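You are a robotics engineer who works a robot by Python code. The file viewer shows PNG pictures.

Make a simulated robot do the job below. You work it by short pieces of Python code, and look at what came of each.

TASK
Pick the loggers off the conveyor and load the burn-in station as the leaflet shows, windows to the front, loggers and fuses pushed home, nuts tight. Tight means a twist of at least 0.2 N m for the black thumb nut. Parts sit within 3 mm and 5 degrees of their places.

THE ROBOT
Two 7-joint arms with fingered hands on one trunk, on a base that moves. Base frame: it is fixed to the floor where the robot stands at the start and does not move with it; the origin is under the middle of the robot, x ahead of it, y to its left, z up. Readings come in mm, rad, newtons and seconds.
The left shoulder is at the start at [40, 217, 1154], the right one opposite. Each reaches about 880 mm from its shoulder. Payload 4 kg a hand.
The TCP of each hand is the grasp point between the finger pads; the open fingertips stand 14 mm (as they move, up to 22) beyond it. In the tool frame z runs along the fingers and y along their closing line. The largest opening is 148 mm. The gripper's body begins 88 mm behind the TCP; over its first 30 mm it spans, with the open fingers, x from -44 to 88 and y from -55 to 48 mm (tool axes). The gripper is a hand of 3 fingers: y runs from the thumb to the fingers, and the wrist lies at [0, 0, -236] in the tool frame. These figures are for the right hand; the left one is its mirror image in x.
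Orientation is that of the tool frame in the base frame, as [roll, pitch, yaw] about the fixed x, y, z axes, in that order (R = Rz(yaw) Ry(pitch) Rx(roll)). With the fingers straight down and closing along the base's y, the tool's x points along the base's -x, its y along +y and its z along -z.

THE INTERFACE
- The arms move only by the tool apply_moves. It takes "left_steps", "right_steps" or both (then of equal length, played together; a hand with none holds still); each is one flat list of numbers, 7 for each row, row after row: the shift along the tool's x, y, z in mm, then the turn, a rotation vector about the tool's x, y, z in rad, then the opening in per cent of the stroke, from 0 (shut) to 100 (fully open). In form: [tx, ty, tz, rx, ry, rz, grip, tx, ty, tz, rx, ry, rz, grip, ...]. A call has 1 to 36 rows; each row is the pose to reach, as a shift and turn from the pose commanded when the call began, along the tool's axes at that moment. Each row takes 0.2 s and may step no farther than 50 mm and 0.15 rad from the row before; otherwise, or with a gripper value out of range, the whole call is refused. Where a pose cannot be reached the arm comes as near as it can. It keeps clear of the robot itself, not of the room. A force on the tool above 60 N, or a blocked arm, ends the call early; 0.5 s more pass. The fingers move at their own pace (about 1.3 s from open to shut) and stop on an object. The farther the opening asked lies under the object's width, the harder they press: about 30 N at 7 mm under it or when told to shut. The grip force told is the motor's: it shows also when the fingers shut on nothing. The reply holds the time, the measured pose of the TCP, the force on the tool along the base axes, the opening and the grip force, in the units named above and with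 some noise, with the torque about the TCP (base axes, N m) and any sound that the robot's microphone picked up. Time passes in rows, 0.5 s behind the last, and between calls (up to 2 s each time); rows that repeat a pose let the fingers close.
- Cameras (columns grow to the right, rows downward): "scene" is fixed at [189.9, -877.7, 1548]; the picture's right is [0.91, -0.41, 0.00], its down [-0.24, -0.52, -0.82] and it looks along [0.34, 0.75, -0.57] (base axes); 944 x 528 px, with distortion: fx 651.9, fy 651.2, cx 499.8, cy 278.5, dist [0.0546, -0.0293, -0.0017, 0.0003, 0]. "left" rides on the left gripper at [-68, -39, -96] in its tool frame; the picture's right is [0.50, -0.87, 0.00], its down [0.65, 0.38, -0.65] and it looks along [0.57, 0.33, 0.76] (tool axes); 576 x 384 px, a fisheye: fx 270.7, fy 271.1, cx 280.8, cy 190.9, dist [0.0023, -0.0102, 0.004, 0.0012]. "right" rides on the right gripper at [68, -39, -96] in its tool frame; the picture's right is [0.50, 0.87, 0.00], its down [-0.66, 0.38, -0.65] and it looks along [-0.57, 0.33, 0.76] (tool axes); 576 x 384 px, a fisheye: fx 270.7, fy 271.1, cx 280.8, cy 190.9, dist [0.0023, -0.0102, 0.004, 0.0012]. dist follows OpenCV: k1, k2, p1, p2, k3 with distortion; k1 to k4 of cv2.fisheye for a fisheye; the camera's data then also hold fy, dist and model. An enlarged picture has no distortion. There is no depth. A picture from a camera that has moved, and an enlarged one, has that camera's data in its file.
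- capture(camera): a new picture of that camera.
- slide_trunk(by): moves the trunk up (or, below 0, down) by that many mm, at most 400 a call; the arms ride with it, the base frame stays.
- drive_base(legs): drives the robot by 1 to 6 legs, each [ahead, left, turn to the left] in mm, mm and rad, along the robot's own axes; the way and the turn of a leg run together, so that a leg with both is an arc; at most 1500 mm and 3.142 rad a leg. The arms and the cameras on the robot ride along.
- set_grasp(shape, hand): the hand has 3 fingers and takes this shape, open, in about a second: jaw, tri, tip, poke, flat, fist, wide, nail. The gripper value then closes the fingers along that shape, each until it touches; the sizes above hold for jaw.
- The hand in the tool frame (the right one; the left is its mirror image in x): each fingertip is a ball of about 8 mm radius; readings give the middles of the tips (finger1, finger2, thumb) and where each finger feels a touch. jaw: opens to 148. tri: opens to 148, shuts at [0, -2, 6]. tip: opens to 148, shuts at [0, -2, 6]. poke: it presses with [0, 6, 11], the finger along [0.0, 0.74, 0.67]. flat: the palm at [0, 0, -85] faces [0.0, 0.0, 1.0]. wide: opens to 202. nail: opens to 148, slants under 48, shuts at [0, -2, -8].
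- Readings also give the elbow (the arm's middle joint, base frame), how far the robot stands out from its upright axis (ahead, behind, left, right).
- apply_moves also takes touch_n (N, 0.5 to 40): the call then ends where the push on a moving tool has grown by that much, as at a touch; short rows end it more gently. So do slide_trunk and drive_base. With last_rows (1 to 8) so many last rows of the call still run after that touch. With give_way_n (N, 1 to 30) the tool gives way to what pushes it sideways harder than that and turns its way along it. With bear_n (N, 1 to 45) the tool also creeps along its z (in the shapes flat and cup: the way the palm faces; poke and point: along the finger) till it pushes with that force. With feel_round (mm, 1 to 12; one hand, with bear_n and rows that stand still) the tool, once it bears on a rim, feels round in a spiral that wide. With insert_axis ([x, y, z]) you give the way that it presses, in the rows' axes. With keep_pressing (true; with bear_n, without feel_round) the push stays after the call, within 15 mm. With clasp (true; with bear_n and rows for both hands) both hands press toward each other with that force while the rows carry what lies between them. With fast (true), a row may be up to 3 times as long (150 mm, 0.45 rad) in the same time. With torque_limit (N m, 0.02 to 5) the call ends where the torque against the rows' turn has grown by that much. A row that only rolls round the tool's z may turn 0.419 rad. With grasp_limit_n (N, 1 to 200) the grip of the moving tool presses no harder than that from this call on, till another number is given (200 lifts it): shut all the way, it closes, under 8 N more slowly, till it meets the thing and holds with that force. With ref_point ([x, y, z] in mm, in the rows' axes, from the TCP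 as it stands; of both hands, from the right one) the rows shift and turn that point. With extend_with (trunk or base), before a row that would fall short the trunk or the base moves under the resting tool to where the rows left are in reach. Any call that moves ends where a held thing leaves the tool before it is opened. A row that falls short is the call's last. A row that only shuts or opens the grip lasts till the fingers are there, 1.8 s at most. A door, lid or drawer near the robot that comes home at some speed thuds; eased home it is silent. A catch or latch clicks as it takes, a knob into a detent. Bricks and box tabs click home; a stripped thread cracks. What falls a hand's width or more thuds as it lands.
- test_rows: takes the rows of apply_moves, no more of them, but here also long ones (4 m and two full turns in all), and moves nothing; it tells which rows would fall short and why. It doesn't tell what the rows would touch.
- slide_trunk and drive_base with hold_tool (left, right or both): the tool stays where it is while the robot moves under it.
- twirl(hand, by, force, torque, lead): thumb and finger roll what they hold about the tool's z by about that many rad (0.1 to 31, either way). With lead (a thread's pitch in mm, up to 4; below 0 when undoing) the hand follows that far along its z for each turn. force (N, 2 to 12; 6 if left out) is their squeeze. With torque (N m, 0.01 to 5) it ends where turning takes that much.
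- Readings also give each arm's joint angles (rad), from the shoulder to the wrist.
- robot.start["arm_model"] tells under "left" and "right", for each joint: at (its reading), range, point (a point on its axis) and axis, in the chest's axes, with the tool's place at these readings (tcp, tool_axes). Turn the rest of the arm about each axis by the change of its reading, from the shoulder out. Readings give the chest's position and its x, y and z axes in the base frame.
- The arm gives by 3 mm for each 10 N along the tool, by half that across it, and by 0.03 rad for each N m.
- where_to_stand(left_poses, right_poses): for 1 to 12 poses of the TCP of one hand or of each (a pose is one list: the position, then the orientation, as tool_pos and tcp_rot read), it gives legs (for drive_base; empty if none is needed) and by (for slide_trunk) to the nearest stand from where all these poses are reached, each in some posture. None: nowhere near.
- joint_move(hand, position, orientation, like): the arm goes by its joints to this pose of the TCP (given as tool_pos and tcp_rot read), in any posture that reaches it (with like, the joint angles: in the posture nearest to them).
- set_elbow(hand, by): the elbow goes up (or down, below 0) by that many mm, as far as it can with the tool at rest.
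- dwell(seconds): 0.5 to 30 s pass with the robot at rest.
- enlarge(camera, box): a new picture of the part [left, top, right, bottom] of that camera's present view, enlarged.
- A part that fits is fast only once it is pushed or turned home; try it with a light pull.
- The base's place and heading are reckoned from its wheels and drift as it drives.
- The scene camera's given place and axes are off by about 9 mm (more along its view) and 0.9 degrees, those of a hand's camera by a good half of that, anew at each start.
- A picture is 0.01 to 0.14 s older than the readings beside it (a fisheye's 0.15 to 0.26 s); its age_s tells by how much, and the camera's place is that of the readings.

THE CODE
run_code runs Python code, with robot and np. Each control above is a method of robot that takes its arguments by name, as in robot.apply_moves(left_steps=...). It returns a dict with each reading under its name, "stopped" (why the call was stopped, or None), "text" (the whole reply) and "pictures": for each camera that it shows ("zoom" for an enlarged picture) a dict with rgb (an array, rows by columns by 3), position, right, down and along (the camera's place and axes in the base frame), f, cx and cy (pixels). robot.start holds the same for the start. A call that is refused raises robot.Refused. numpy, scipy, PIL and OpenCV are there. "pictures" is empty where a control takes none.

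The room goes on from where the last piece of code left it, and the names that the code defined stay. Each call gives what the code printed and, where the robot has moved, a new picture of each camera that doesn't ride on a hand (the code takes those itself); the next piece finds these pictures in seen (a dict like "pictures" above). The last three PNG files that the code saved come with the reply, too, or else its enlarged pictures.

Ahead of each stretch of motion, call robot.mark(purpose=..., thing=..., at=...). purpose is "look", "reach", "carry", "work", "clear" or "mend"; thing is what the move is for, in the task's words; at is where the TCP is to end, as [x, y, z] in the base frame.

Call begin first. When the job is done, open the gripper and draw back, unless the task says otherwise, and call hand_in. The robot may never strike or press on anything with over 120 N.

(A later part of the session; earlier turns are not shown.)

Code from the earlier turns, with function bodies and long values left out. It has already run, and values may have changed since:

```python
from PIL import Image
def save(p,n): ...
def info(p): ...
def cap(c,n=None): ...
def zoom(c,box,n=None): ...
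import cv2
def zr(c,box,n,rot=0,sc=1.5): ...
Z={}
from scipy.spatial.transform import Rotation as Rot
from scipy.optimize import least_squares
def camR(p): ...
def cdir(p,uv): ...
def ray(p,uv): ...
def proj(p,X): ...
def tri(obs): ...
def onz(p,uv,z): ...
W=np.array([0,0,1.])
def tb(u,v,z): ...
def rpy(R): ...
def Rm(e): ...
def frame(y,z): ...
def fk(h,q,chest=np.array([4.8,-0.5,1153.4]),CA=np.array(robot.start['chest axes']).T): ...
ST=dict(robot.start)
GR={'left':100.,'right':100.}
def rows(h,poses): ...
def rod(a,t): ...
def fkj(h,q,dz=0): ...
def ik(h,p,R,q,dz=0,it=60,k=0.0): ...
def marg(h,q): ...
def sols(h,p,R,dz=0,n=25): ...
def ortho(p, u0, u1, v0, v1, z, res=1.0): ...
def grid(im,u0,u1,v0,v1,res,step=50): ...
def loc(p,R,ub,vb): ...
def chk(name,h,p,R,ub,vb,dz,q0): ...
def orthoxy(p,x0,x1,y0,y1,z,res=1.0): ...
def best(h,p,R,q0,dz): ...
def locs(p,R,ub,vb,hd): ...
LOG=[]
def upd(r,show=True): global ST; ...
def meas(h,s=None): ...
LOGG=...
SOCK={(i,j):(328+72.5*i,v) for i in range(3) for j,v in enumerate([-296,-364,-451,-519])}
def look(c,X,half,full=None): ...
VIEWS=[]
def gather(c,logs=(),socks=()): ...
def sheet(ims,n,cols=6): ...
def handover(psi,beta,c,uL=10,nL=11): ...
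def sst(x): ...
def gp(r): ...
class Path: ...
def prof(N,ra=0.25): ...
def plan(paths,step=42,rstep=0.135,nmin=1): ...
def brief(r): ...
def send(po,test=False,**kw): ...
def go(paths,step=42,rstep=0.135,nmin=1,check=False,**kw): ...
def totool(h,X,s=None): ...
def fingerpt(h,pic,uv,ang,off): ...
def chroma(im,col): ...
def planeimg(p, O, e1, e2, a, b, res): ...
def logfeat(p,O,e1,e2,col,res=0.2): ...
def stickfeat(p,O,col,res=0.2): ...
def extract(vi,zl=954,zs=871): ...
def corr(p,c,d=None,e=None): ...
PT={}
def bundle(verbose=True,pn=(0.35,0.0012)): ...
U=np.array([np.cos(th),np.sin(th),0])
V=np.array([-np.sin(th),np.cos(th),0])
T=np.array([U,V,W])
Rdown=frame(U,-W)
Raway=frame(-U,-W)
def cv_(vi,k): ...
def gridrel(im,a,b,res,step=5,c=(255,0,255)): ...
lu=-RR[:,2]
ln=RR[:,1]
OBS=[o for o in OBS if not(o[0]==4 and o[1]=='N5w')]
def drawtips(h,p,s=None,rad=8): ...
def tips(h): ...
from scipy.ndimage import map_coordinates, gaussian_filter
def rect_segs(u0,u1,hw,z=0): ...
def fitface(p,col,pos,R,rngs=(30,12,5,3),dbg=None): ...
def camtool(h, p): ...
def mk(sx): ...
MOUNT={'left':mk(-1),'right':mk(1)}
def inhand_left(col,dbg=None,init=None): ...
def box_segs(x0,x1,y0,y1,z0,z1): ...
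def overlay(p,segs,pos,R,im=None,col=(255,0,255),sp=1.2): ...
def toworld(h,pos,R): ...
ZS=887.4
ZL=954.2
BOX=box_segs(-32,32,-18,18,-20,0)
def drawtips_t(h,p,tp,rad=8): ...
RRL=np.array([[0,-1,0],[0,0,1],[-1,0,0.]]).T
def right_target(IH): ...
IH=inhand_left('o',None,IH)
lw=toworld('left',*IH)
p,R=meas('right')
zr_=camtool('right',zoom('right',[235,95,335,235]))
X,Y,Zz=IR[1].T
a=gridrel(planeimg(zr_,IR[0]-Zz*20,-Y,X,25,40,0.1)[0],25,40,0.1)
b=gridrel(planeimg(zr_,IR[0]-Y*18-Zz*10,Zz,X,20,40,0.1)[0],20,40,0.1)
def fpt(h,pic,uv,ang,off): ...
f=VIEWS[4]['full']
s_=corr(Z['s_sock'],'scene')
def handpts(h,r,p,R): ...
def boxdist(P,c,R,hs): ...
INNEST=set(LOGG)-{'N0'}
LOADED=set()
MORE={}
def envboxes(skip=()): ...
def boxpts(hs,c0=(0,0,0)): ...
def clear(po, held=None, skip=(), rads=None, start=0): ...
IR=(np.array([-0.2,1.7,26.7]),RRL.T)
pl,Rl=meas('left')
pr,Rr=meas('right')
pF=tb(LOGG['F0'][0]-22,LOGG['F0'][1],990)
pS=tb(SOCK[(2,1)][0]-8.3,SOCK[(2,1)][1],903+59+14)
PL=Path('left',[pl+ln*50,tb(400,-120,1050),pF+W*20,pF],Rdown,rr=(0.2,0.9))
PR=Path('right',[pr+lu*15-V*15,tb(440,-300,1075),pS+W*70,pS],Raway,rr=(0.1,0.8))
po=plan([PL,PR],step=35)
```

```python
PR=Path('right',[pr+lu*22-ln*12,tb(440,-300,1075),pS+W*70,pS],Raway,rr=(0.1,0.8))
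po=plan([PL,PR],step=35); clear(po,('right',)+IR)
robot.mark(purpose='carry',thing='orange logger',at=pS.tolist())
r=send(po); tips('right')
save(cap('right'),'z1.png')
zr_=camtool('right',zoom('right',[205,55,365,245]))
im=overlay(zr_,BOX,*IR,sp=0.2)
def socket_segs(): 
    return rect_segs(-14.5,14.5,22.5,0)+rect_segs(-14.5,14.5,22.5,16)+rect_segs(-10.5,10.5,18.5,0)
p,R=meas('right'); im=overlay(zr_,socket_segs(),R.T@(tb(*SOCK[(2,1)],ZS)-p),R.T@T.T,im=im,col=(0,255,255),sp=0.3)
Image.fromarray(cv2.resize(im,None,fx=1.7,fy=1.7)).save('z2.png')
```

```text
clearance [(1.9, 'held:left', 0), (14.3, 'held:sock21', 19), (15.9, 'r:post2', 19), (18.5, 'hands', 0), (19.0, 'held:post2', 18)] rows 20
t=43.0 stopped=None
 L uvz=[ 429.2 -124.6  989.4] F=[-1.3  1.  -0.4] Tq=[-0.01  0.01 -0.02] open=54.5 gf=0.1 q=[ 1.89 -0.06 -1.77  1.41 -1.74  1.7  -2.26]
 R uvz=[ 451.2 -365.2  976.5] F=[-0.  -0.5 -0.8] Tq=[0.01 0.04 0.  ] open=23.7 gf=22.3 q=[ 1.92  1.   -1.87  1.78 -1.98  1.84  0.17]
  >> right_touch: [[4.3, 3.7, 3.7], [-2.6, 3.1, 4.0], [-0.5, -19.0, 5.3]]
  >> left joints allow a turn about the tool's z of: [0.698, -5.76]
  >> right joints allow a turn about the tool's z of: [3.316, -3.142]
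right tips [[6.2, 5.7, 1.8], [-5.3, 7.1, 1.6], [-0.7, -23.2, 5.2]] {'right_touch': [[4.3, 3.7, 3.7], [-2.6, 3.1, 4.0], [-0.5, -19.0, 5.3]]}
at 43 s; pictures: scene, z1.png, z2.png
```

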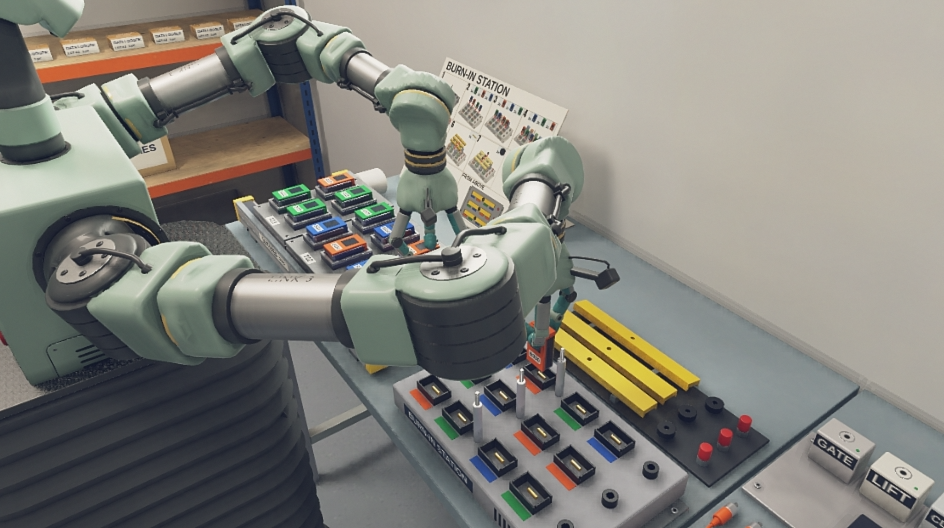

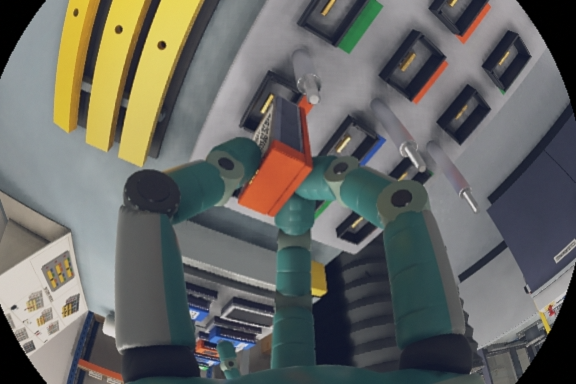

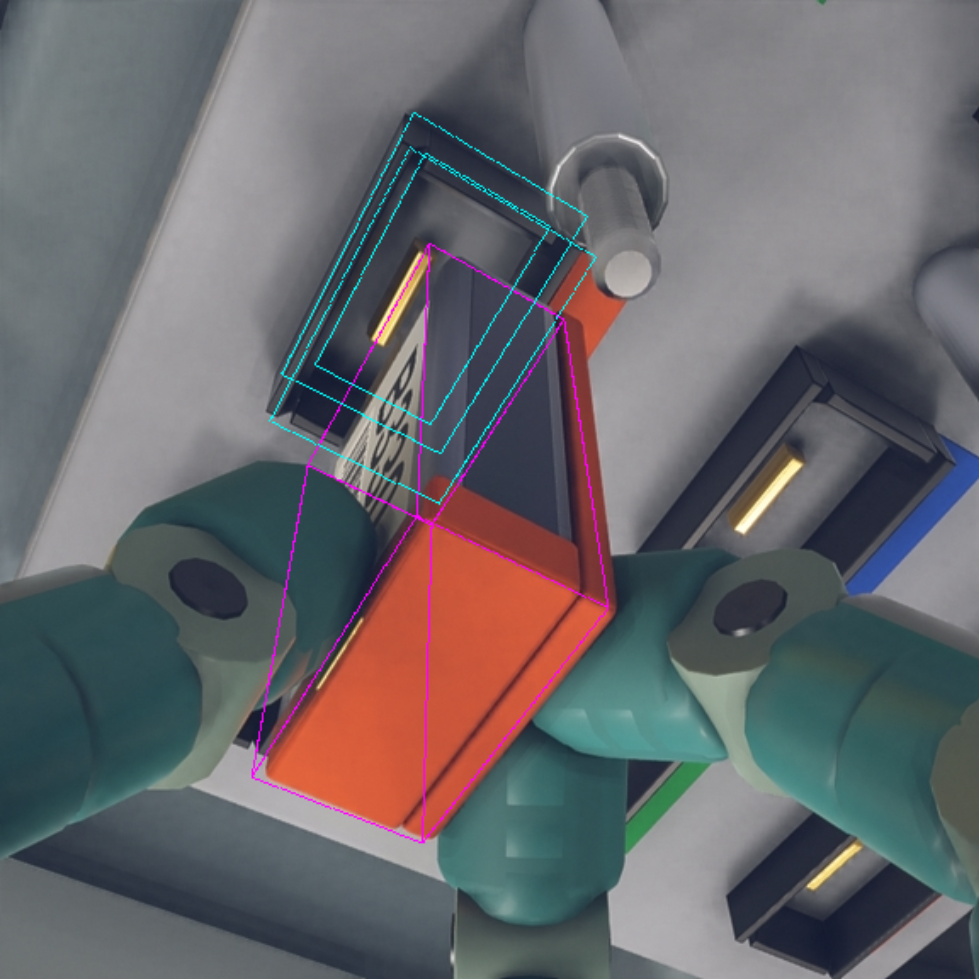

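```python
def hue(im,col):
    f=gaussian_filter(im.astype(np.float32),(1,1,0))+4; r_,g_,b_=f[...,0],f[...,1],f[...,2]
    a,o={'o':(r_,np.maximum(g_,b_)),'g':(g_,np.maximum(r_,b_)),'b':(b_,np.maximum(r_,g_))}[col]
    return np.clip((a-o)/(a+10),0,0.5)*200
def lum(im): return np.log(gaussian_filter(im.astype(np.float32).mean(2),1.0)+8)*60
def edgefit(p,chans,segs,pos,R,sig,rngs=(22,10,5,3),thr=12,dbg=None,im=None):
    # segs: (a,b,direction in which the channel rises,channel); sig: prior sigmas of shift and turn (camera-parent axes)
    S=[];Dn=[];E=[];Ch=[];Id=[]
    for j,(a,b,dn,ch) in enumerate(segs):
        a=np.array(a,float);b=np.array(b,float);L=np.linalg.norm(b-a)
        for t in np.linspace(0,1,max(5,int(L/1.0))): S.append(a+(b-a)*t); Dn.append(dn); E.append((b-a)/L); Ch.append(ch); Id.append(j)
    S=np.array(S);Dn=np.array(Dn,float);E=np.array(E);Ch=np.array(Ch);Id=np.array(Id); x=np.zeros(6); pos=np.array(pos,float); sig=np.array(sig,float)
    def PX(x,S): return proj(p,pos+x[:3]+S@(Rot.from_rotvec(x[3:]).as_matrix()@R).T)
    for rg in rngs:
        px=PX(x,S); tg=PX(x,S+0.3*E)-px; nn=np.c_[tg[:,1],-tg[:,0]]; nn/=np.linalg.norm(nn,axis=1)[:,None]
        nn*=np.sign(((PX(x,S+0.3*Dn)-px)*nn).sum(1))[:,None]
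        ds=np.arange(-rg-2,rg+2.01,0.5); Q=px[:,None]+ds[None,:,None]*nn[:,None]; val=np.zeros(Q.shape[:2])
        for c_ in set(Ch): val[Ch==c_]=map_coordinates(chans[c_],[Q[Ch==c_][...,1],Q[Ch==c_][...,0]],order=1,mode='nearest')
        g=val[:,6:]-val[:,:-6]; d2=ds[3:-3]; k=np.argmax(g*(1-0.4*np.abs(d2)/rg),1); ii=np.arange(len(k))
        ok=(g[ii,k]>thr)&(k>0)&(k<len(d2)-1); k=np.clip(k,1,len(d2)-2); den=g[ii,k-1]-2*g[ii,k]+g[ii,k+1]
        tgt=px+(d2[k]+0.25*np.clip((g[ii,k-1]-g[ii,k+1])/np.where(den<0,den,-1),-2,2))[:,None]*nn; fs=max(1.0,rg/4)
        def res(x):
            e=((PX(x,S[ok])-tgt[ok])*nn[ok]).sum(1)/fs
            return np.r_[0.4*np.sign(e)*np.sqrt(np.log1p(e*e)),x/sig]
        x=least_squares(res,x,x_scale=[1,1,1,.02,.02,.02]).x
    e=((PX(x,S)-tgt)*nn).sum(1); inl=ok&(np.abs(e)<2)
    q=[(int(100*inl[Id==j].mean()),round(float(np.median(e[(Id==j)&ok])),1) if ((Id==j)&ok).any() else None) for j in range(len(segs))]
    if im is not None:
        for (a,b),i_ in zip(PX(x,S),inl): cv2.circle(im,(int(round(a)),int(round(b))),1,(0,255,0) if i_ else (255,0,255),-1)
    return pos+x[:3],Rot.from_rotvec(x[3:]).as_matrix()@R,q
LS=[((-29,-17.9,-4.2),(23,-17.9,-4.2),(0,0,1),0),((-28,-17.6,-0.35),(28,-17.6,-0.35),(0,0,-1),0),((31.7,17.7,-18),(31.7,17.7,-2),(0,-1,0),0),
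    ((31.4,-15,-0.3),(31.4,15,-0.3),(0,0,-1),0),((-31.5,-17.6,-3.5),(-31.5,-17.6,-1),(1,0,0),0),((25,-18,-15),(25,-18,-7),(1,0,0),0)]
im=zr_['rgb'].copy()
pos,Rl,q=edgefit(zr_,[hue(zr_['rgb'],'o')],LS,*IR,[2,2,2,.04,.04,.04],im=im); print(pos,Rot.from_matrix(Rl@RRL).as_rotvec()*1000,q)
Image.fromarray(cv2.resize(overlay(zr_,BOX,pos,Rl,im=im,sp=0.4,col=(255,255,0)),None,fx=1.7,fy=1.7)).save('z2.png')
X,Y,Zz=Rl.T
a=gridrel(planeimg(zr_,pos-Zz*20,-Y,X,25,40,0.1)[0],25,40,0.1)
b=gridrel(planeimg(zr_,pos-Y*18-Zz*10,Zz,X,20,40,0.1)[0],20,40,0.1)
Image.fromarray(np.vstack([a,b])).save('z1.png')
zs=corr(zoom('scene',[500,305,600,405]),'scene'); im=overlay(zs,BOX,*toworld('right',pos,Rl),sp=0.3); im=overlay(zs,socket_segs(),tb(*SOCK[(2,1)],ZS),T.T,im=im,col=(0,255,255),sp=0.3); Image.fromarray(im).save('z3.png')
```

```text
[ 1.11  3.19 24.8 ] [-30.52   1.75   2.58] [(100, -0.1), (89, -0.0), (81, 0.2), (100, 0.1), (0, None), (100, 1.8)]
at 43 s; pictures: z2.png, z1.png, z3.png
```

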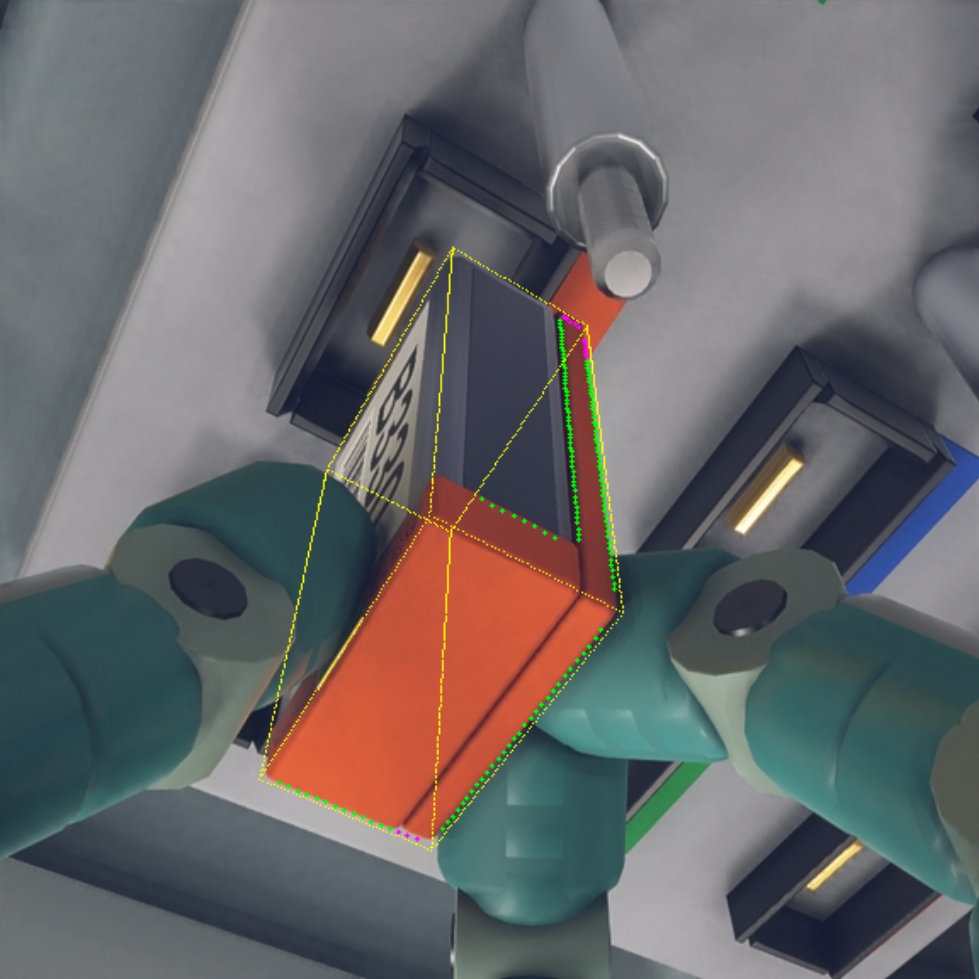

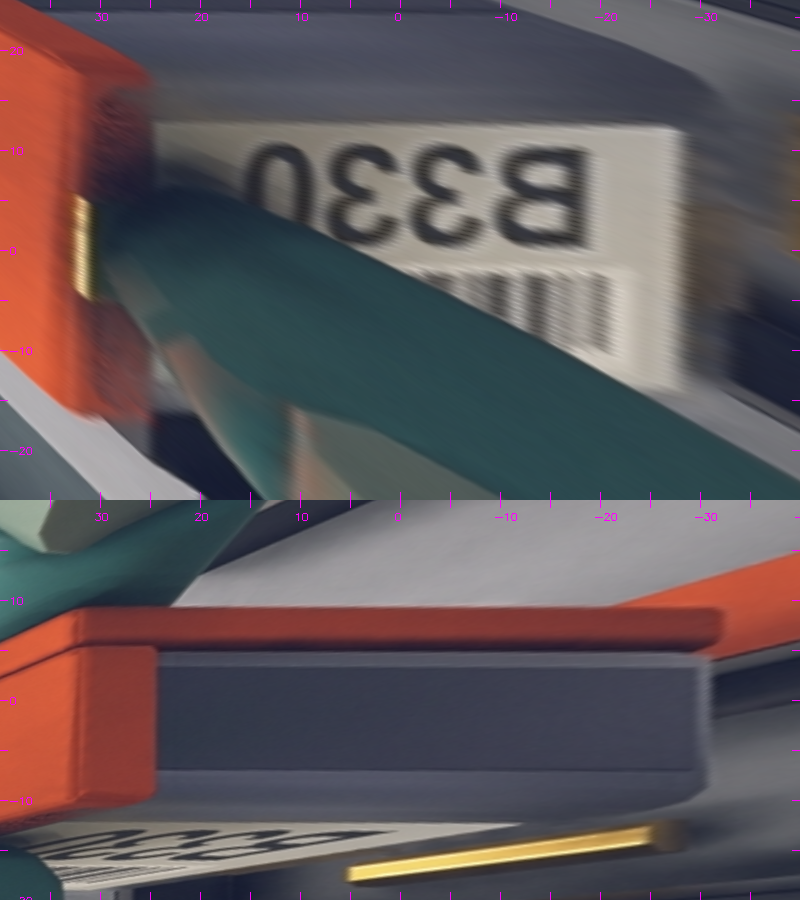

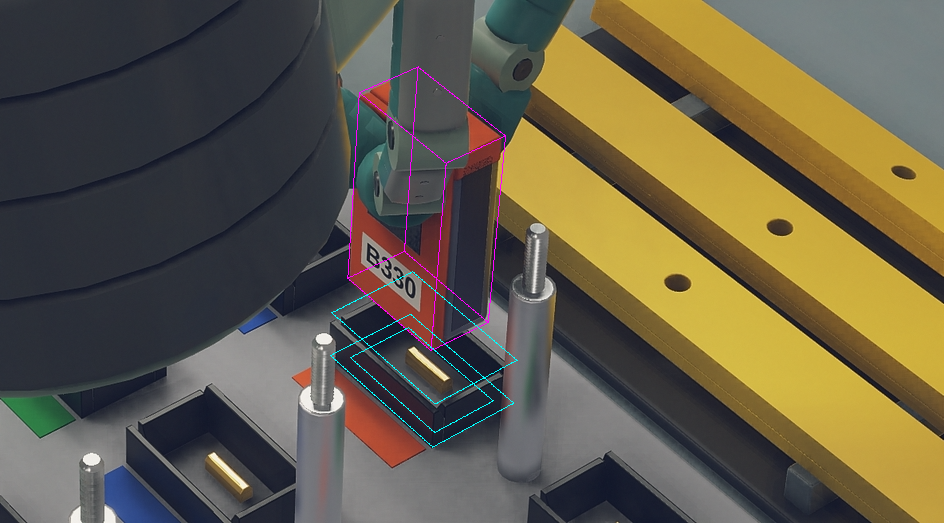

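```python
v=gather('right',[],SOCK); extract(len(VIEWS)-1,ZL,ZS); VI=len(VIEWS)-1
ims=[]
for vi in(1,2,3,VI):
    k=(1,2); ims.append(gridrel(planeimg(cv_(vi,k),tb(*SOCK[k],ZS+14),U,V,22,28,0.1)[0],22,28,0.1))
sheet(ims,'z1.png',2)
```

```text
8 right [(0, 0), (0, 1), (0, 2), (0, 3), (1, 0), (1, 1), (1, 2), (2, 0), (2, 1)]
8 right s12
at 43 s; pictures: z1.png
```

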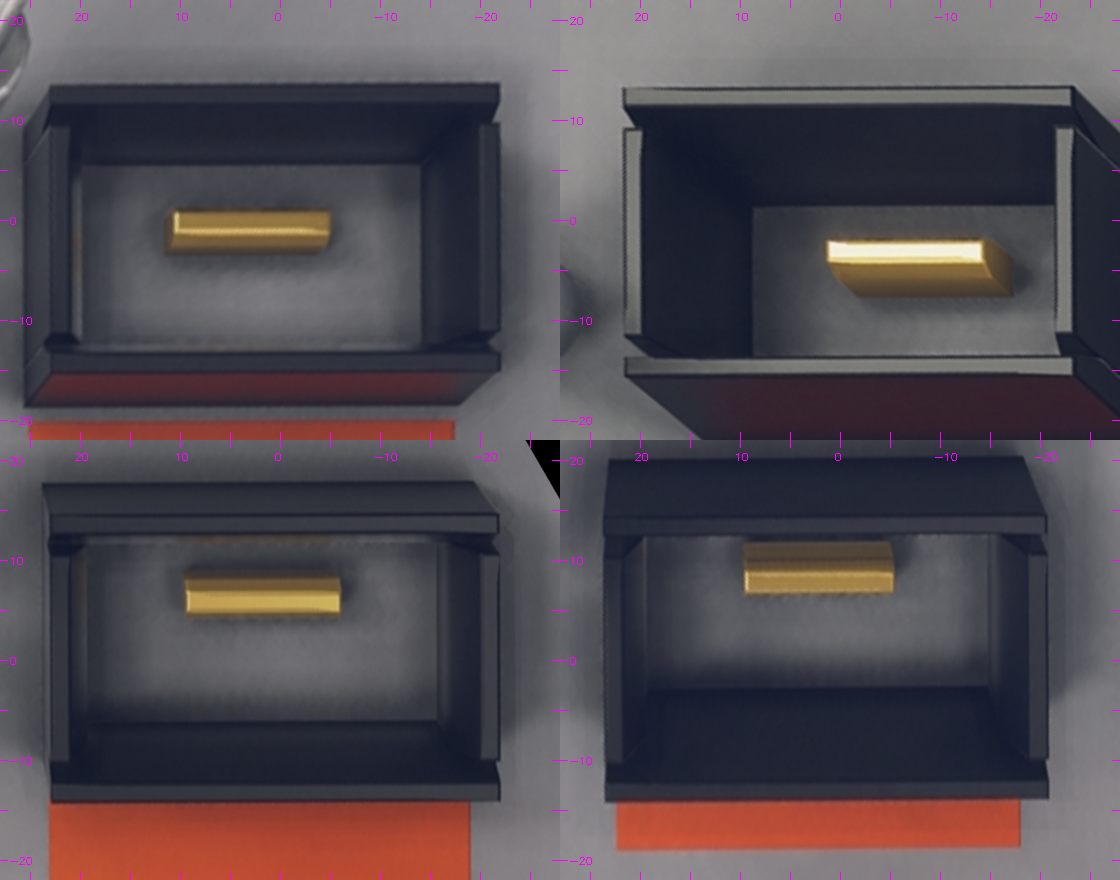

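```python
HS=12.9
def sock_sil(c):
    # c: camera position in the socket frame
    out=[]
    for ax,hw,ho in((0,14.4,22.4),(1,22.4,14.4)):
        for sg in(-1,1):
            z=0 if sg*c[ax]>hw else HS; a=np.zeros(3);b=np.zeros(3);dn=np.zeros(3); a[ax]=b[ax]=sg*hw; a[1-ax]=-ho+(1.5 if ax==0 else 5); b[1-ax]=-a[1-ax]; a[2]=b[2]=z; dn[ax]=sg
            if ax==0 and sg==-1 and z>0: pass
            out.append((a,b,dn,0))
    return out
def fitsock(p,pos,R,im=None,rngs=(9,5,3)):
    # p, pos, R in one frame; only a shift in the station's plane is free
    q=dict(p); q['position']=R.T@(np.array(p['position'])-pos); Rc=R.T@camR(p); q['right'],q['down'],q['along']=Rc.T
    mx=np.log(gaussian_filter(p['rgb'].astype(np.float32).max(2),1.0)+8)*60
    d,Rr,qq=edgefit(q,[mx],sock_sil(q['position']),np.zeros(3),np.eye(3),[1.5,1.5,.01,1e-4,1e-4,.004],rngs=rngs,thr=14,im=im)
    return pos+R@d,d,qq
def worldcam(h,p):
    q=camtool(h,p); pp,R=meas(h); q['position']=pp+R@q['position']; q['right'],q['down'],q['along']=(R@camR(q)).T; return q
zr0=zoom('right',[205,55,365,245]); zw=worldcam('right',zr0); im=zw['rgb'].copy()
for k in[(2,1),(1,1)]: print(k,fitsock(zw,tb(*SOCK[k],ZS),T.T,im)[1:])
for k in[(1,2),(0,2),(0,1),(0,3)]: print(k,fitsock(worldcam('right',VIEWS[VI]['z'][k]),tb(*SOCK[k],ZS),T.T,rngs=(20,8,4))[1:])
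Image.fromarray(im).save('z1.png'); im=zs['rgb'].copy()
for k in[(2,1),(1,1)]: print('scene',k,fitsock(zs,tb(*SOCK[k],ZS),T.T,im)[1:])
SS=[((-21.25,-11,0),(-21.25,11,0),(-1,0,0),0),((-10.15,-11,0),(-10.15,11,0),(1,0,0),0),((-20,-12.7,0),(-11,-12.7,0),(0,-1,0),0),((-20,12.7,0),(-11,12.7,0),(0,1,0),0),((-29,-17.9,-4.2),(23,-17.9,-4.2),(0,0,1),0),((25,-18,-15),(25,-18,-7),(1,0,0),0)]
lw=toworld('right',pos,Rl)
p2,R2,q=edgefit(zs,[hue(zs['rgb'],'o')],SS,*lw,[2,2,2,.02,.02,.02],rngs=(12,6,3),im=im); print(T@(p2-lw[0]),T@Rot.from_matrix(R2@lw[1].T).as_rotvec()*1000,q)
Image.fromarray(im).save('z2.png')
```

```text
(2, 1) (array([ 1.03, -1.11, -0.  ]), [(24, 0.1), (4, 0.0), (0, 2.6), (38, 0.1)])
(1, 1) (array([ 1.45,  0.45, -0.  ]), [(60, -0.0), (100, -0.0), (0, None), (16, -0.5)])
(1, 2) (array([ 1.6 ,  1.14, -0.  ]), [(100, 0.3), (68, 0.3), (88, -0.2), (61, -0.5)])
(0, 2) (array([ 2.04,  1.32, -0.  ]), [(100, 0.2), (100, 0.1), (77, -0.2), (100, -0.3)])
(0, 1) (array([ 1.75,  2.08, -0.  ]), [(24, 0.2), (56, 0.0), (5, 1.1), (27, -0.8)])
(0, 3) (array([ 2.23,  1.8 , -0.  ]), [(100, 0.3), (100, 0.2), (100, 0.1), (100, 0.1)])
scene (2, 1) (array([-0.64, -0.24, -0.  ]), [(97, -0.2), (36, -0.7), (50, -0.0), (0, None)])
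scene (1, 1) (array([-2.3, -1.7, -0. ]), [(2, 0.8), (87, 0.1), (5, -1.4), (94, 0.1)])
[-0.74 -0.15 -0.76] [-10.61  -5.75  -0.28] [(100, 0.0), (100, -0.0), (100, 0.2), (100, 0.1), (100, 0.0), (100, 0.1)]
at 43 s; pictures: z1.png, z2.png
```

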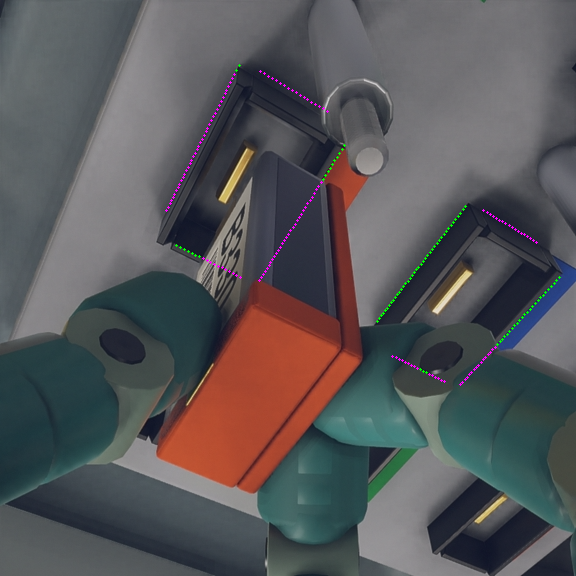

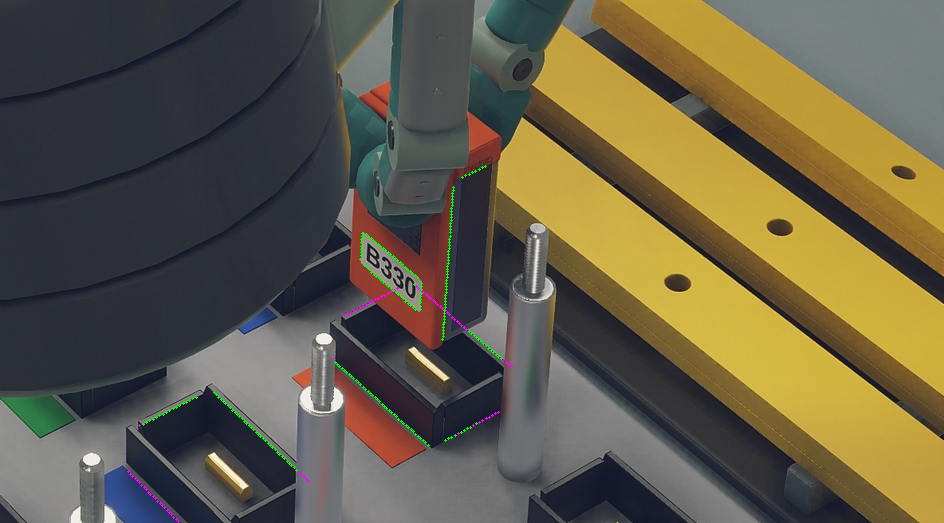

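```python
for vi,v in enumerate(VIEWS):
    h=v['cam']
    if h=='scene': continue
    f=v['full']; best_=None
    for s in LOG:
        p,R=meas(h,s); d=R.T@(np.array(f['position'])-p)-MOUNT[h][0]; e=Rot.from_matrix((R.T@camR(f))@MOUNT[h][1].T).as_rotvec()*1000
        if np.linalg.norm(d)<4 and np.linalg.norm(e)<15: print(vi,h,s['time_s'],d,e)
def blade(p,O,res=0.1):
    im,back=planeimg(p,O,U,V,7,14,res); f=cv2.GaussianBlur(im.astype(np.float32),(0,0),1.0)
    y=(f[...,0]-f[...,2]); m=((y>0.22*f[...,0]+4)&(f[...,1]>0.55*f[...,0])|(f.min(2)>215)).astype(np.uint8)
    m=cv2.morphologyEx(m,cv2.MORPH_OPEN,np.ones((9,9),np.uint8))
    n,lab,st,ce=cv2.connectedComponentsWithStats(m)
    if n<2: return None,im
    i=1+np.argmax(st[1:,4]); x,y_,w,h,A=st[i]; cv2.rectangle(im,(x,y_),(x+w-1,y_+h-1),(255,0,255),1)
    return (back((y_+h/2-0.5,x+w/2-0.5)),w*res,h*res),im
ims=[]
for vi in(1,2,3,VI):
    for k in[(2,1),(1,2),(0,1),(1,0)]:
        p=cv_(vi,k); o,im=blade(p,tb(SOCK[k][0]+3,SOCK[k][1],ZS+2.5)); ims.append(im)
        if o: print(vi,k,T@o[0]-[*SOCK[k],ZS],o[1:],'view dir',(T@(o[0]-p['position']))[:2]/(p['position'][2]-ZS))
sheet(ims,'z1.png',4)
```

```text
0 left 1.7 [-0.36 -0.59 -0.99] [-0.55 -1.09 -0.37]
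0 left 8.2 [ 0.24 -0.58 -1.76] [-0.55 -2.09 -0.37]
1 right 1.7 [ 1.68 -2.95 -0.21] [ 0.65  0.02 -0.09]
3 right 8.2 [ 1.03  0.18 -0.21] [0.05 0.28 2.25]
3 right 13.6 [0.99 0.   0.85] [0.05 2.28 2.25]
4 left 13.6 [ 0.2   0.26 -0.6 ] [-1.91  0.66 -0.39]
5 left 17.1 [-0.69 -0.11 -1.78] [ 0.06  0.09 -0.72]
6 right 17.1 [0.12 0.37 0.63] [ 0.91 -0.51  1.49]
6 right 19.3 [0.01 0.23 0.49] [0.91 0.9  0.07]
6 right 21.3 [-0.6   0.66 -0.36] [0.91 0.9  0.07]
6 right 25.8 [-0.62  0.48 -0.68] [0.91 0.9  0.07]
7 left 25.8 [-1.25  0.01  0.53] [-0.52 -2.25 -0.72]
7 left 30.1 [-1.04  0.22  0.46] [-0.52 -2.25 -0.72]
7 left 33.5 [-1.16 -0.33  0.43] [ 0.48 -2.25  0.69]
7 left 37.0 [-0.99  0.11  0.35] [-0.52 -3.67  0.69]
7 left 38.4 [-1.22  0.43  0.54] [ 1.49 -1.54 -1.43]
8 right 43.0 [-0.44  2.38  0.27] [ 0.61 -0.08 -3.43]
1 (2, 1) [2.7 0.1 2.5] (np.float64(16.3), np.float64(4.9)) view dir [ 0.48 -0.07]
1 (1, 2) [ 2.75 -0.1   2.5 ] (np.float64(16.7), np.float64(4.2)) view dir [ 0.32 -0.27]
1 (0, 1) [2.7  0.05 2.5 ] (np.float64(16.400000000000002), np.float64(3.9000000000000004)) view dir [ 0.15 -0.07]
1 (1, 0) [2.8  0.25 2.5 ] (np.float64(16.400000000000002), np.float64(4.5)) view dir [0.31 0.09]
2 (2, 1) [ 2.05 -0.15  2.5 ] (np.float64(19.0), np.float64(5.800000000000001)) view dir [0.71 0.8 ]
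2 (1, 2) [2.35 0.05 2.5 ] (np.float64(18.2), np.float64(5.6000000000000005)) view dir [0.61 0.67]
2 (0, 1) [ 2.4 -0.4  2.5] (np.float64(19.1), np.float64(5.300000000000001)) view dir [0.5 0.8]
2 (1, 0) [ 2.35 -0.4   2.5 ] (np.float64(19.5), np.float64(5.800000000000001)) view dir [0.61 0.9 ]
3 (2, 1) [2.65 0.45 2.5 ] (np.float64(16.400000000000002), np.float64(3.2)) view dir [-0.08  0.12]
3 (1, 2) [3.05 0.25 2.5 ] (np.float64(16.400000000000002), np.float64(4.2)) view dir [-0.29 -0.13]
3 (0, 1) [3.65 0.35 2.5 ] (np.float64(16.400000000000002), np.float64(5.6000000000000005)) view dir [-0.5   0.12]
3 (1, 0) [3.05 0.4  2.5 ] (np.float64(16.5), np.float64(4.4)) view dir [-0.29  0.32]
8 (2, 1) [1.35 1.5  2.5 ] (np.float64(16.7), np.float64(3.2)) view dir [-0.16  0.38]
8 (1, 2) [2.85 1.3  2.5 ] (np.float64(16.3), np.float64(5.2)) view dir [-0.52 -0.07]
8 (0, 1) [ 1.4  -1.75  2.5 ] (np.float64(10.8), np.float64(2.9000000000000004)) view dir [-0.9   0.36]
at 43 s; pictures: z1.png
```

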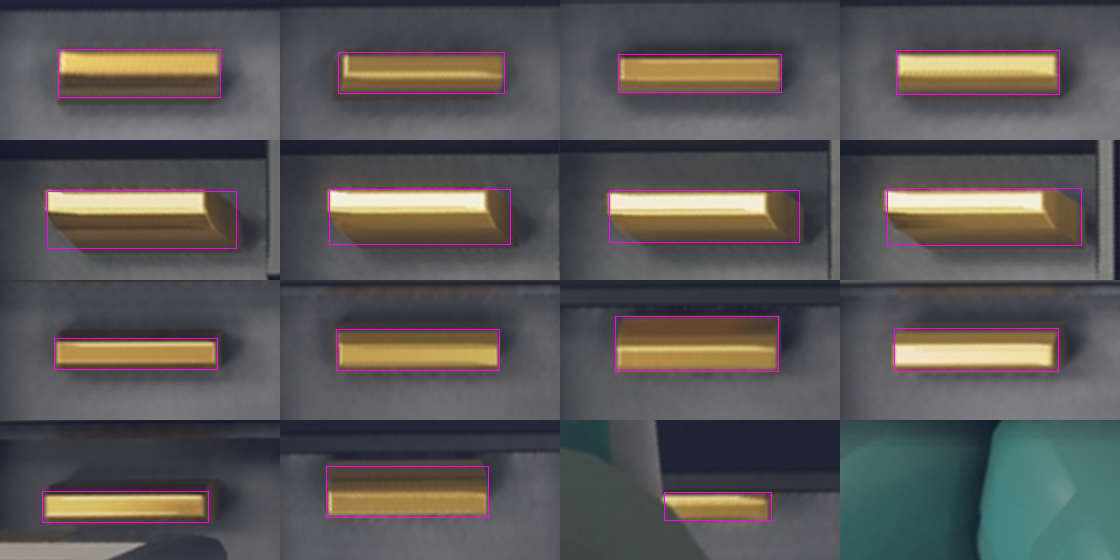

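```python
def avgpose(h,ss):
    ps=[meas(h,s) for s in ss]; return np.mean([p for p,R in ps],0),Rot.from_matrix([R for p,R in ps]).mean().as_matrix()
def setpose(pic,h,pose):
    p,R=pose; pic['position']=p+R@MOUNT[h][0]; pic['right'],pic['down'],pic['along']=(R@MOUNT[h][1]).T
TIMES={0:[8.2],1:[1.7],3:[8.2,13.6],4:[13.6],5:[17.1],6:[17.1,19.3,21.3,25.8],7:[25.8,30.1,33.5,37.0,38.4],8:[43.0]}
for vi,ts in TIMES.items():
    v=VIEWS[vi]; h=v['cam']; pose=avgpose(h,[s for s in LOG if s['time_s'] in ts])
    if vi==1: continue
    for pic in [v['full']]+list(v['z'].values()): setpose(pic,h,pose)
    v['e']=np.zeros(6)
def blade(p,O,res=0.1,e1=None,e2=None):
    e1=U if e1 is None else e1; e2=V if e2 is None else e2
    im,back=planeimg(p,O,e1,e2,8,15,res); f=cv2.GaussianBlur(im.astype(np.float32),(0,0),1.0)
    y=(f[...,0]-f[...,2]); m=((y>0.22*f[...,0]+4)&(f[...,1]>0.6*f[...,0])|((f.min(2)>215))).astype(np.uint8)
    m=cv2.morphologyEx(m,cv2.MORPH_OPEN,np.ones((9,9),np.uint8)); n,lab,st,ce=cv2.connectedComponentsWithStats(m)
    if n<2: return None,im
    i=1+np.argmax(st[1:,4]); x,y_,w,h,A=st[i]; behind=(np.array(p['position'])-O)@e1>0
    if w*res<14.5 or h*res<2: return None,im
    L=f[...,0]+f[...,1]; cols=slice(x+w//2-40,x+w//2+40); pr_=L[:,cols].mean(1); g=np.gradient(pr_)
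    def pk(g,c,wd=7):
        a=max(1,c-wd); k=a+np.argmax(g[a:min(c+wd,len(g)-1)]); return k+0.5*(g[k-1]-g[k+1])/min(g[k-1]-2*g[k]+g[k+1],-1e-6)
    ye=pk(-g,y_+h-1) if behind else pk(g,y_); yc=ye-12 if behind else ye+12
    rr=slice(int(yc)-5,int(yc)+6); g2=np.gradient(L[rr].mean(0)); xs=np.nonzero((lab==i)[int(yc)])[0]
    if len(xs)<100: return None,im
    x0=pk(g2,xs[0],10); x1=pk(-g2,xs[-1],14)
    cv2.rectangle(im,(int(x0),int(yc-12)),(int(x1),int(yc+12)),(255,0,255),1)
    if not 15.2<(x1-x0)*res<16.9: return None,im
    return back((yc,(x0+x1)/2)),im
OBS=[o for o in OBS if o[1][0]!='k']; ims=[]
for vi in(1,2,3,7,8):
    got=[]
    for k in SOCK:
        if k in VIEWS[vi]['z']:
            p=cv_(vi,k); X,im=blade(p,tb(SOCK[k][0]+2.8,SOCK[k][1],ZS+5))
            if X is not None: OBS.append((vi,'k%d%d'%k,VIEWS[vi]['z'][k],proj(p,X)[0])); got.append(k); ims.append(im[::2,::2]); PT.setdefault('k%d%d'%k,X)
    print(vi,got)
sheet(ims,'z1.png',8)
bundle(False,pn=(0.4,0.001))
for k in SOCK:
    if 'k%d%d'%k in PT: print(k,T@PT['k%d%d'%k],T@(PT['k%d%d'%k]-PT['s%d%d'%k]))
```

```text
code50:23: RuntimeWarning: Mean of empty slice.
  rr=slice(int(yc)-5,int(yc)+6); g2=np.gradient(L[rr].mean(0)); xs=np.nonzero((lab==i)[int(yc)])[0]
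numpy/_core/_methods.py:136: RuntimeWarning: invalid value encountered in divide
  ret = um.true_divide(
Traceback (most recent call last):
  File "code50", line 34, in <module>
    p=cv_(vi,k); X,im=blade(p,tb(SOCK[k][0]+2.8,SOCK[k][1],ZS+5))
                      ~~~~~^^^^^^^^^^^^^^^^^^^^^^^^^^^^^^^^^^^^^^
  File "code50", line 23, in blade
    rr=slice(int(yc)-5,int(yc)+6); g2=np.gradient(L[rr].mean(0)); xs=np.nonzero((lab==i)[int(yc)])[0]
                                                                                ~~~~~~~~^^^^^^^^^
IndexError: index -3130523 is out of bounds for axis 0 with size 160
at 43 s; pictures: none, as the robot has not moved
```

```python
_blade=blade
def blade(*a,**k):
    try: return _blade(*a,**k)
    except Exception: return None,np.zeros((160,300,3),np.uint8)
import warnings; warnings.filterwarnings('ignore')
OBS=[o for o in OBS if o[1][0]!='k']; ims=[]
for vi in(1,2,3,7,8):
    got=[]
    for k in SOCK:
        if k in VIEWS[vi]['z']:
            p=cv_(vi,k); X,im=blade(p,tb(SOCK[k][0]+2.8,SOCK[k][1],ZS+5))
            if X is not None: OBS.append((vi,'k%d%d'%k,VIEWS[vi]['z'][k],proj(p,X)[0])); got.append(k); ims.append(im[::2,::2]); PT.setdefault('k%d%d'%k,X)
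    print(vi,got)
sheet(ims,'z1.png',8)
bundle(False,pn=(0.4,0.001))
for k in SOCK:
    if 'k%d%d'%k in PT: print(k,T@PT['k%d%d'%k],T@(PT['k%d%d'%k]-PT['s%d%d'%k]))
```

```text
1 [(0, 0), (0, 1), (1, 0), (1, 1), (1, 2), (2, 1), (2, 2), (2, 3)]
2 [(2, 3)]
3 [(0, 0), (0, 1), (0, 2), (1, 1), (1, 2), (2, 0), (2, 1)]
7 [(2, 0), (2, 1), (2, 2)]
8 [(0, 0), (0, 2), (0, 3), (1, 2), (2, 1)]
left [-2.12  1.69  9.03] [-1.41 -3.36 -4.43] sd [0.36 0.54 0.52] [0.89 1.34 1.16]
right [-2.16 -0.55 -4.92] [1.81 0.56 7.23] sd [0.53 0.58 0.65] [0.9  1.23 1.24]
scene [-13.54   2.92   1.66] [ 7.95  7.1  -2.15] sd [1.8  1.48 2.03] [1.67 1.97 1.65]
z [953.85 886.79 890.9 ] [0.62 0.7  0.69] rms 0.30873634100485065 worst [(1, 'k00', np.float64(1.1)), (1, 'k21', np.float64(1.0)), (3, 'F0l', np.float64(0.9)), (8, 'k21', np.float64(0.9))]
 view 0 [-0.24  0.38  0.27] [-0.75 -0.21 -0.52]
 view 1 [0.37 0.27 0.62] [-0.27  0.16 -0.56]
 view 2 [-0.03  0.01  0.  ] [ 0.05  0.05 -0.01]
 view 3 [-0.51 -0.81 -0.21] [ 1.52 -1.64  1.97]
 view 4 [ 0.25  0.19 -0.  ] [-0.61  0.26  0.03]
 view 5 [ 0.28  0.14 -0.56] [-0.58  0.53 -0.9 ]
 view 6 [-0.32 -0.07 -0.14] [-0.51  0.11 -0.31]
 view 7 [-0.33 -1.08  0.29] [ 4.23 -0.69  1.46]
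 view 8 [ 0.41  0.42 -0.21] [-0.41  1.16 -0.4 ]
(0, 0) [ 323.62 -298.98  890.79] [31.27  0.33  3.97]
(0, 1) [ 323.86 -364.97  890.86] [31.1   0.09  4.1 ]
(0, 2) [ 324.37 -448.93  890.87] [31.32  0.19  4.08]
(0, 3) [ 324.96 -514.66  890.9 ] [31.46  0.38  4.12]
(1, 0) [ 393.38 -298.52  890.9 ] [31.1   0.24  4.11]
(1, 1) [ 393.77 -364.62  890.87] [31.05  0.21  4.08]
(1, 2) [ 394.25 -448.61  890.86] [31.23  0.1   3.99]
(2, 0) [ 463.5  -298.2   891.01] [31.16  0.16  4.27]
(2, 1) [ 463.86 -364.26  890.89] [31.17  0.07  4.16]
(2, 2) [ 464.22 -448.27  891.  ] [31.03  0.1   4.22]
(2, 3) [ 464.5  -514.14  890.97] [31.05  0.23  4.16]
at 43 s; pictures: z1.png
```

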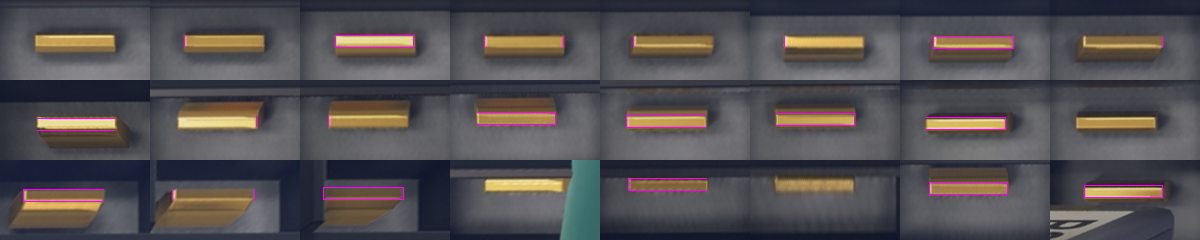

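```python
ZS=886.8; ZL=953.9
for k in SOCK: SOCK[k]=tuple((T@PT['s%d%d'%k])[:2]+[28.2,0.1])
for k in LOGG: LOGG[k]=tuple((T@(PT[k+'w']+PT[k+'l'])/2)[:2]+[3,0])
QS=rod(W,0.005); US=QS@U; VS=QS@V
RSOCK=np.array([W,VS,-US]).T    # logger axes when seated
IR0=(np.array([0.5,2.6,25.5]),RRL.T)
def inhand_right(col,init=None,z=None,save_to=None):
    z=z or zoom('right',[205,55,365,245]); zt=camtool('right',z); im=zt['rgb'].copy()
    pos,Rl,q=edgefit(zt,[hue(zt['rgb'],col)],LS,*(init or IR0),[2,1.5,2,.04,.04,.04],im=im)
    print('in right hand',pos,'rot',Rot.from_matrix(Rl@RRL).as_rotvec()*1000,q)
    return (pos,Rl),z,overlay(zt,BOX,pos,Rl,im=im,sp=0.5,col=(255,255,0))
def align(k,col,init=None):
    IRn,z,im=inhand_right(col,init); zw=worldcam('right',z); nom=tb(*SOCK[k],ZS)
    X,bim=blade(zw,nom+US*2.95+W*4.1)
    if X is None: print('no blade seen'); c=nom
    else: c=X-US*2.95-W*4.1; print('socket offset',T@(c-nom))
    im=overlay(zw,rect_segs(-14.4,14.4,22.4,HS)+rect_segs(1.75,4.15,8,4.1),c,np.array([US,VS,W]).T,im=im,col=(0,255,255),sp=0.4)
    lw=toworld('right',*IRn); b=lw[0]+lw[1]@[-32,0,-10]; print('bottom minus socket floor',T@(b-c))
    Rt=RSOCK@IRn[1].T; pt=c-Rt@(IRn[0]+IRn[1]@[-32,0,-10])
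    return IRn,pt,Rt,im
IR,pseat,Rseat,im=align((2,1),'o'); Image.fromarray(im).save('z1.png'); print('seat',T@pseat)
robot.mark(purpose='carry',thing='orange logger',at=(pseat+W*5).tolist())
po={'right':[(pseat+W*h_,Rseat,0) for h_ in(24,20,17,14,11,8,5)]}
r=send(po,touch_n=4); tips('right'); print('height over seat',(meas('right')[0]-pseat)@T.T)
IR2,z,im=inhand_right('o',IR); Image.fromarray(im).save('z2.png'); zoom('scene',[500,305,600,405],'z3.png')
```

```text
in right hand [ 1.42  3.75 24.88] rot [-26.5    7.23  -0.23] [(100, -0.1), (87, -0.2), (81, 0.0), (100, 0.2), (0, None), (100, 1.3)]
socket offset [ 0.78 -0.32  0.  ]
bottom minus socket floor [-4.86 -2.28 32.6 ]
seat [ 454.75 -363.34  943.78]
t=45.1 stopped=None
 L uvz=[ 429.4 -124.5  989.5] F=[ 0.   0.5 -0.3] Tq=[ 0.    0.01 -0.01] open=54.5 gf=0.0 q=[ 1.89 -0.06 -1.78  1.41 -1.74  1.7  -2.26]
 R uvz=[ 455.3 -364.1  948.9] F=[-1.8  0.8  0. ] Tq=[0.02 0.07 0.02] open=23.8 gf=22.5 q=[ 1.85  1.   -1.86  1.78 -1.99  1.77  0.2 ]
  >> right_touch: [[4.2, 2.4, 4.2], [-3.4, 2.8, 5.2], [-0.5, -19.2, 4.8]]
  >> right joints allow a turn about the tool's z of: [3.316, -3.142]
right tips [[6.2, 5.7, 1.8], [-5.4, 6.6, 1.7], [0.0, -24.0, 5.6]] {'right_touch': [[4.2, 2.4, 4.2], [-3.4, 2.8, 5.2], [-0.5, -19.2, 4.8]]}
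height over seat [ 0.51 -0.75  5.12]
in right hand [ 1.54  3.83 24.65] rot [-42.22  10.16   4.27] [(84, -0.4), (60, -0.8), (93, 0.1), (100, 0.1), (80, 0.1), (100, 0.4)]
at 45 s; pictures: scene, z1.png, z2.png, z3.png
```

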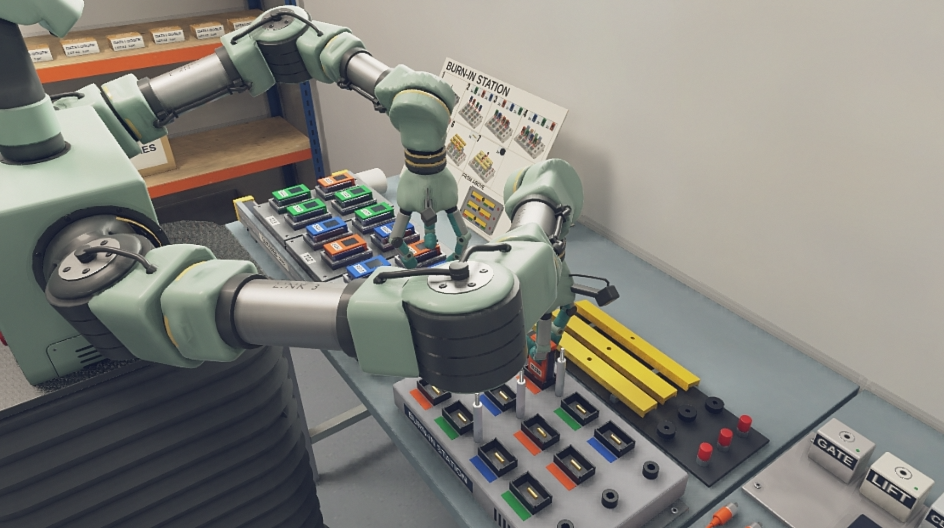

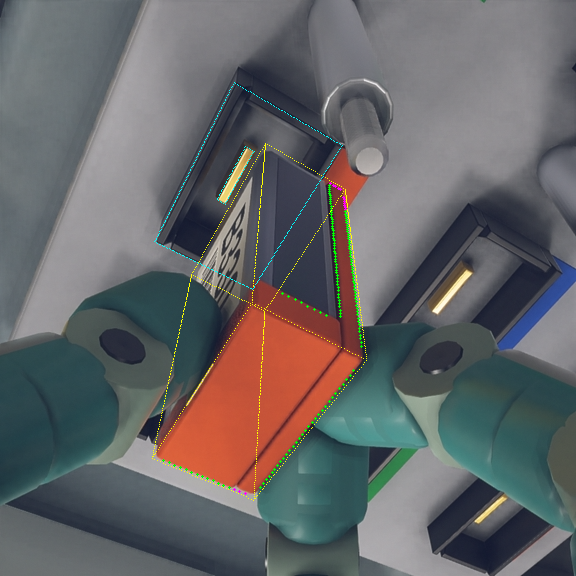

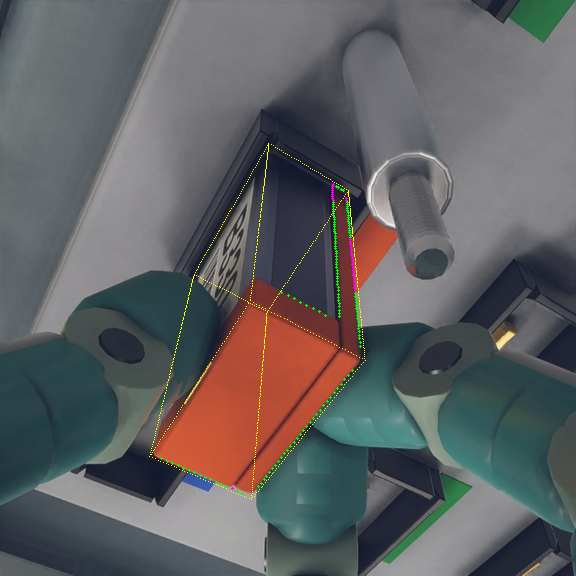

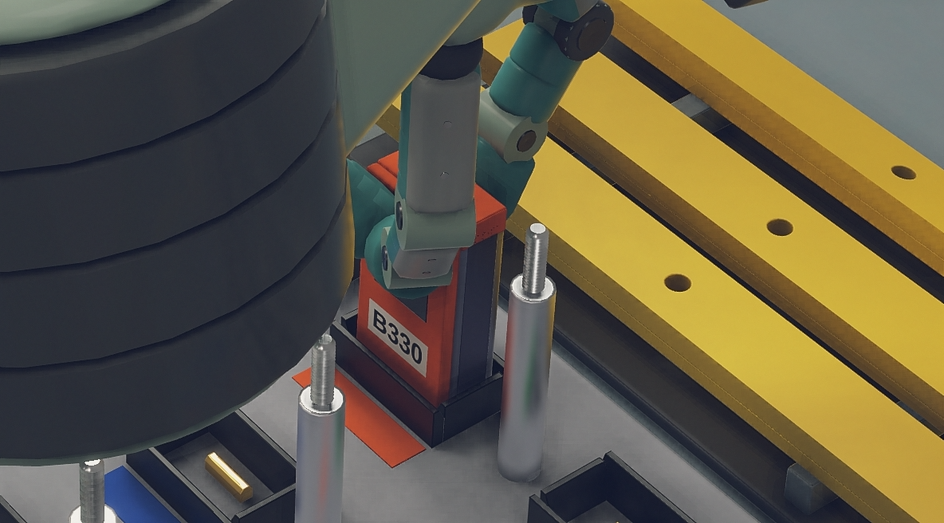

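```python
p,R=meas('right')
robot.mark(purpose='work',thing='orange logger',at=pseat.tolist())
po={'right':[(p-W*h_,R,0) for h_ in(2,4,6,8,10,12,13)]}
r=send(po,touch_n=20); tips('right'); print('height over seat',(meas('right')[0]-pseat)@T.T)
IR2,z,im=inhand_right('o',IR2); Image.fromarray(im).save('z2.png'); zs=corr(zoom('scene',[500,305,600,405],'z3.png'),'scene')
lw=toworld('right',*IR2); print('bottom',T@(lw[0]+lw[1]@[-32,0,-10]))
p2,R2,q=edgefit(zs,[hue(zs['rgb'],'o')],SS,tb(*SOCK[(2,1)],ZS)+RSOCK@[32,0,10],RSOCK,[.3,.3,3,.02,.02,.02],rngs=(16,6,3)); print('scene: bottom',T@(p2+R2@[-32,0,-10]),q)
```

```text
t=46.8 stopped=None
 L uvz=[ 429.  -126.3  990.7] F=[-0.1  0.   0.3] Tq=[ 0.02  0.01 -0.02] open=54.5 gf=0.1 q=[ 1.89 -0.06 -1.78  1.4  -1.73  1.7  -2.27]
 R uvz=[ 454.5 -363.4  942.7] F=[-3.3 -1.5 13.8] Tq=[0.   0.01 0.  ] open=24.5 gf=22.0 q=[ 1.83  1.01 -1.86  1.79 -2.    1.75  0.22]
  >> right_touch: [-, -, [-0.4, -18.5, 4.8]]
  >> right joints allow a turn about the tool's z of: [3.316, -3.316]
  >> heard: snap
right tips [[5.8, 7.6, 1.8], [-5.2, 6.5, 1.8], [0.2, -23.8, 6.3]] {'right_touch': [None, None, [-0.4, -18.5, 4.8]]}
height over seat [-0.27 -0.07 -1.08]
in right hand [ 0.69  5.24 24.43] rot [-53.46  -7.98   8.63] [(82, -0.2), (60, -0.5), (75, -0.3), (100, 0.1), (80, -0.2), (100, 0.5)]
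bottom [ 459.03 -363.39  885.88]
scene: bottom [ 460.59 -364.14  886.62] [(100, 0.3), (100, 0.4), (100, 0.0), (100, 0.1), (86, -0.0), (75, -0.2)]
at 47 s; pictures: scene, z2.png, z3.png
```

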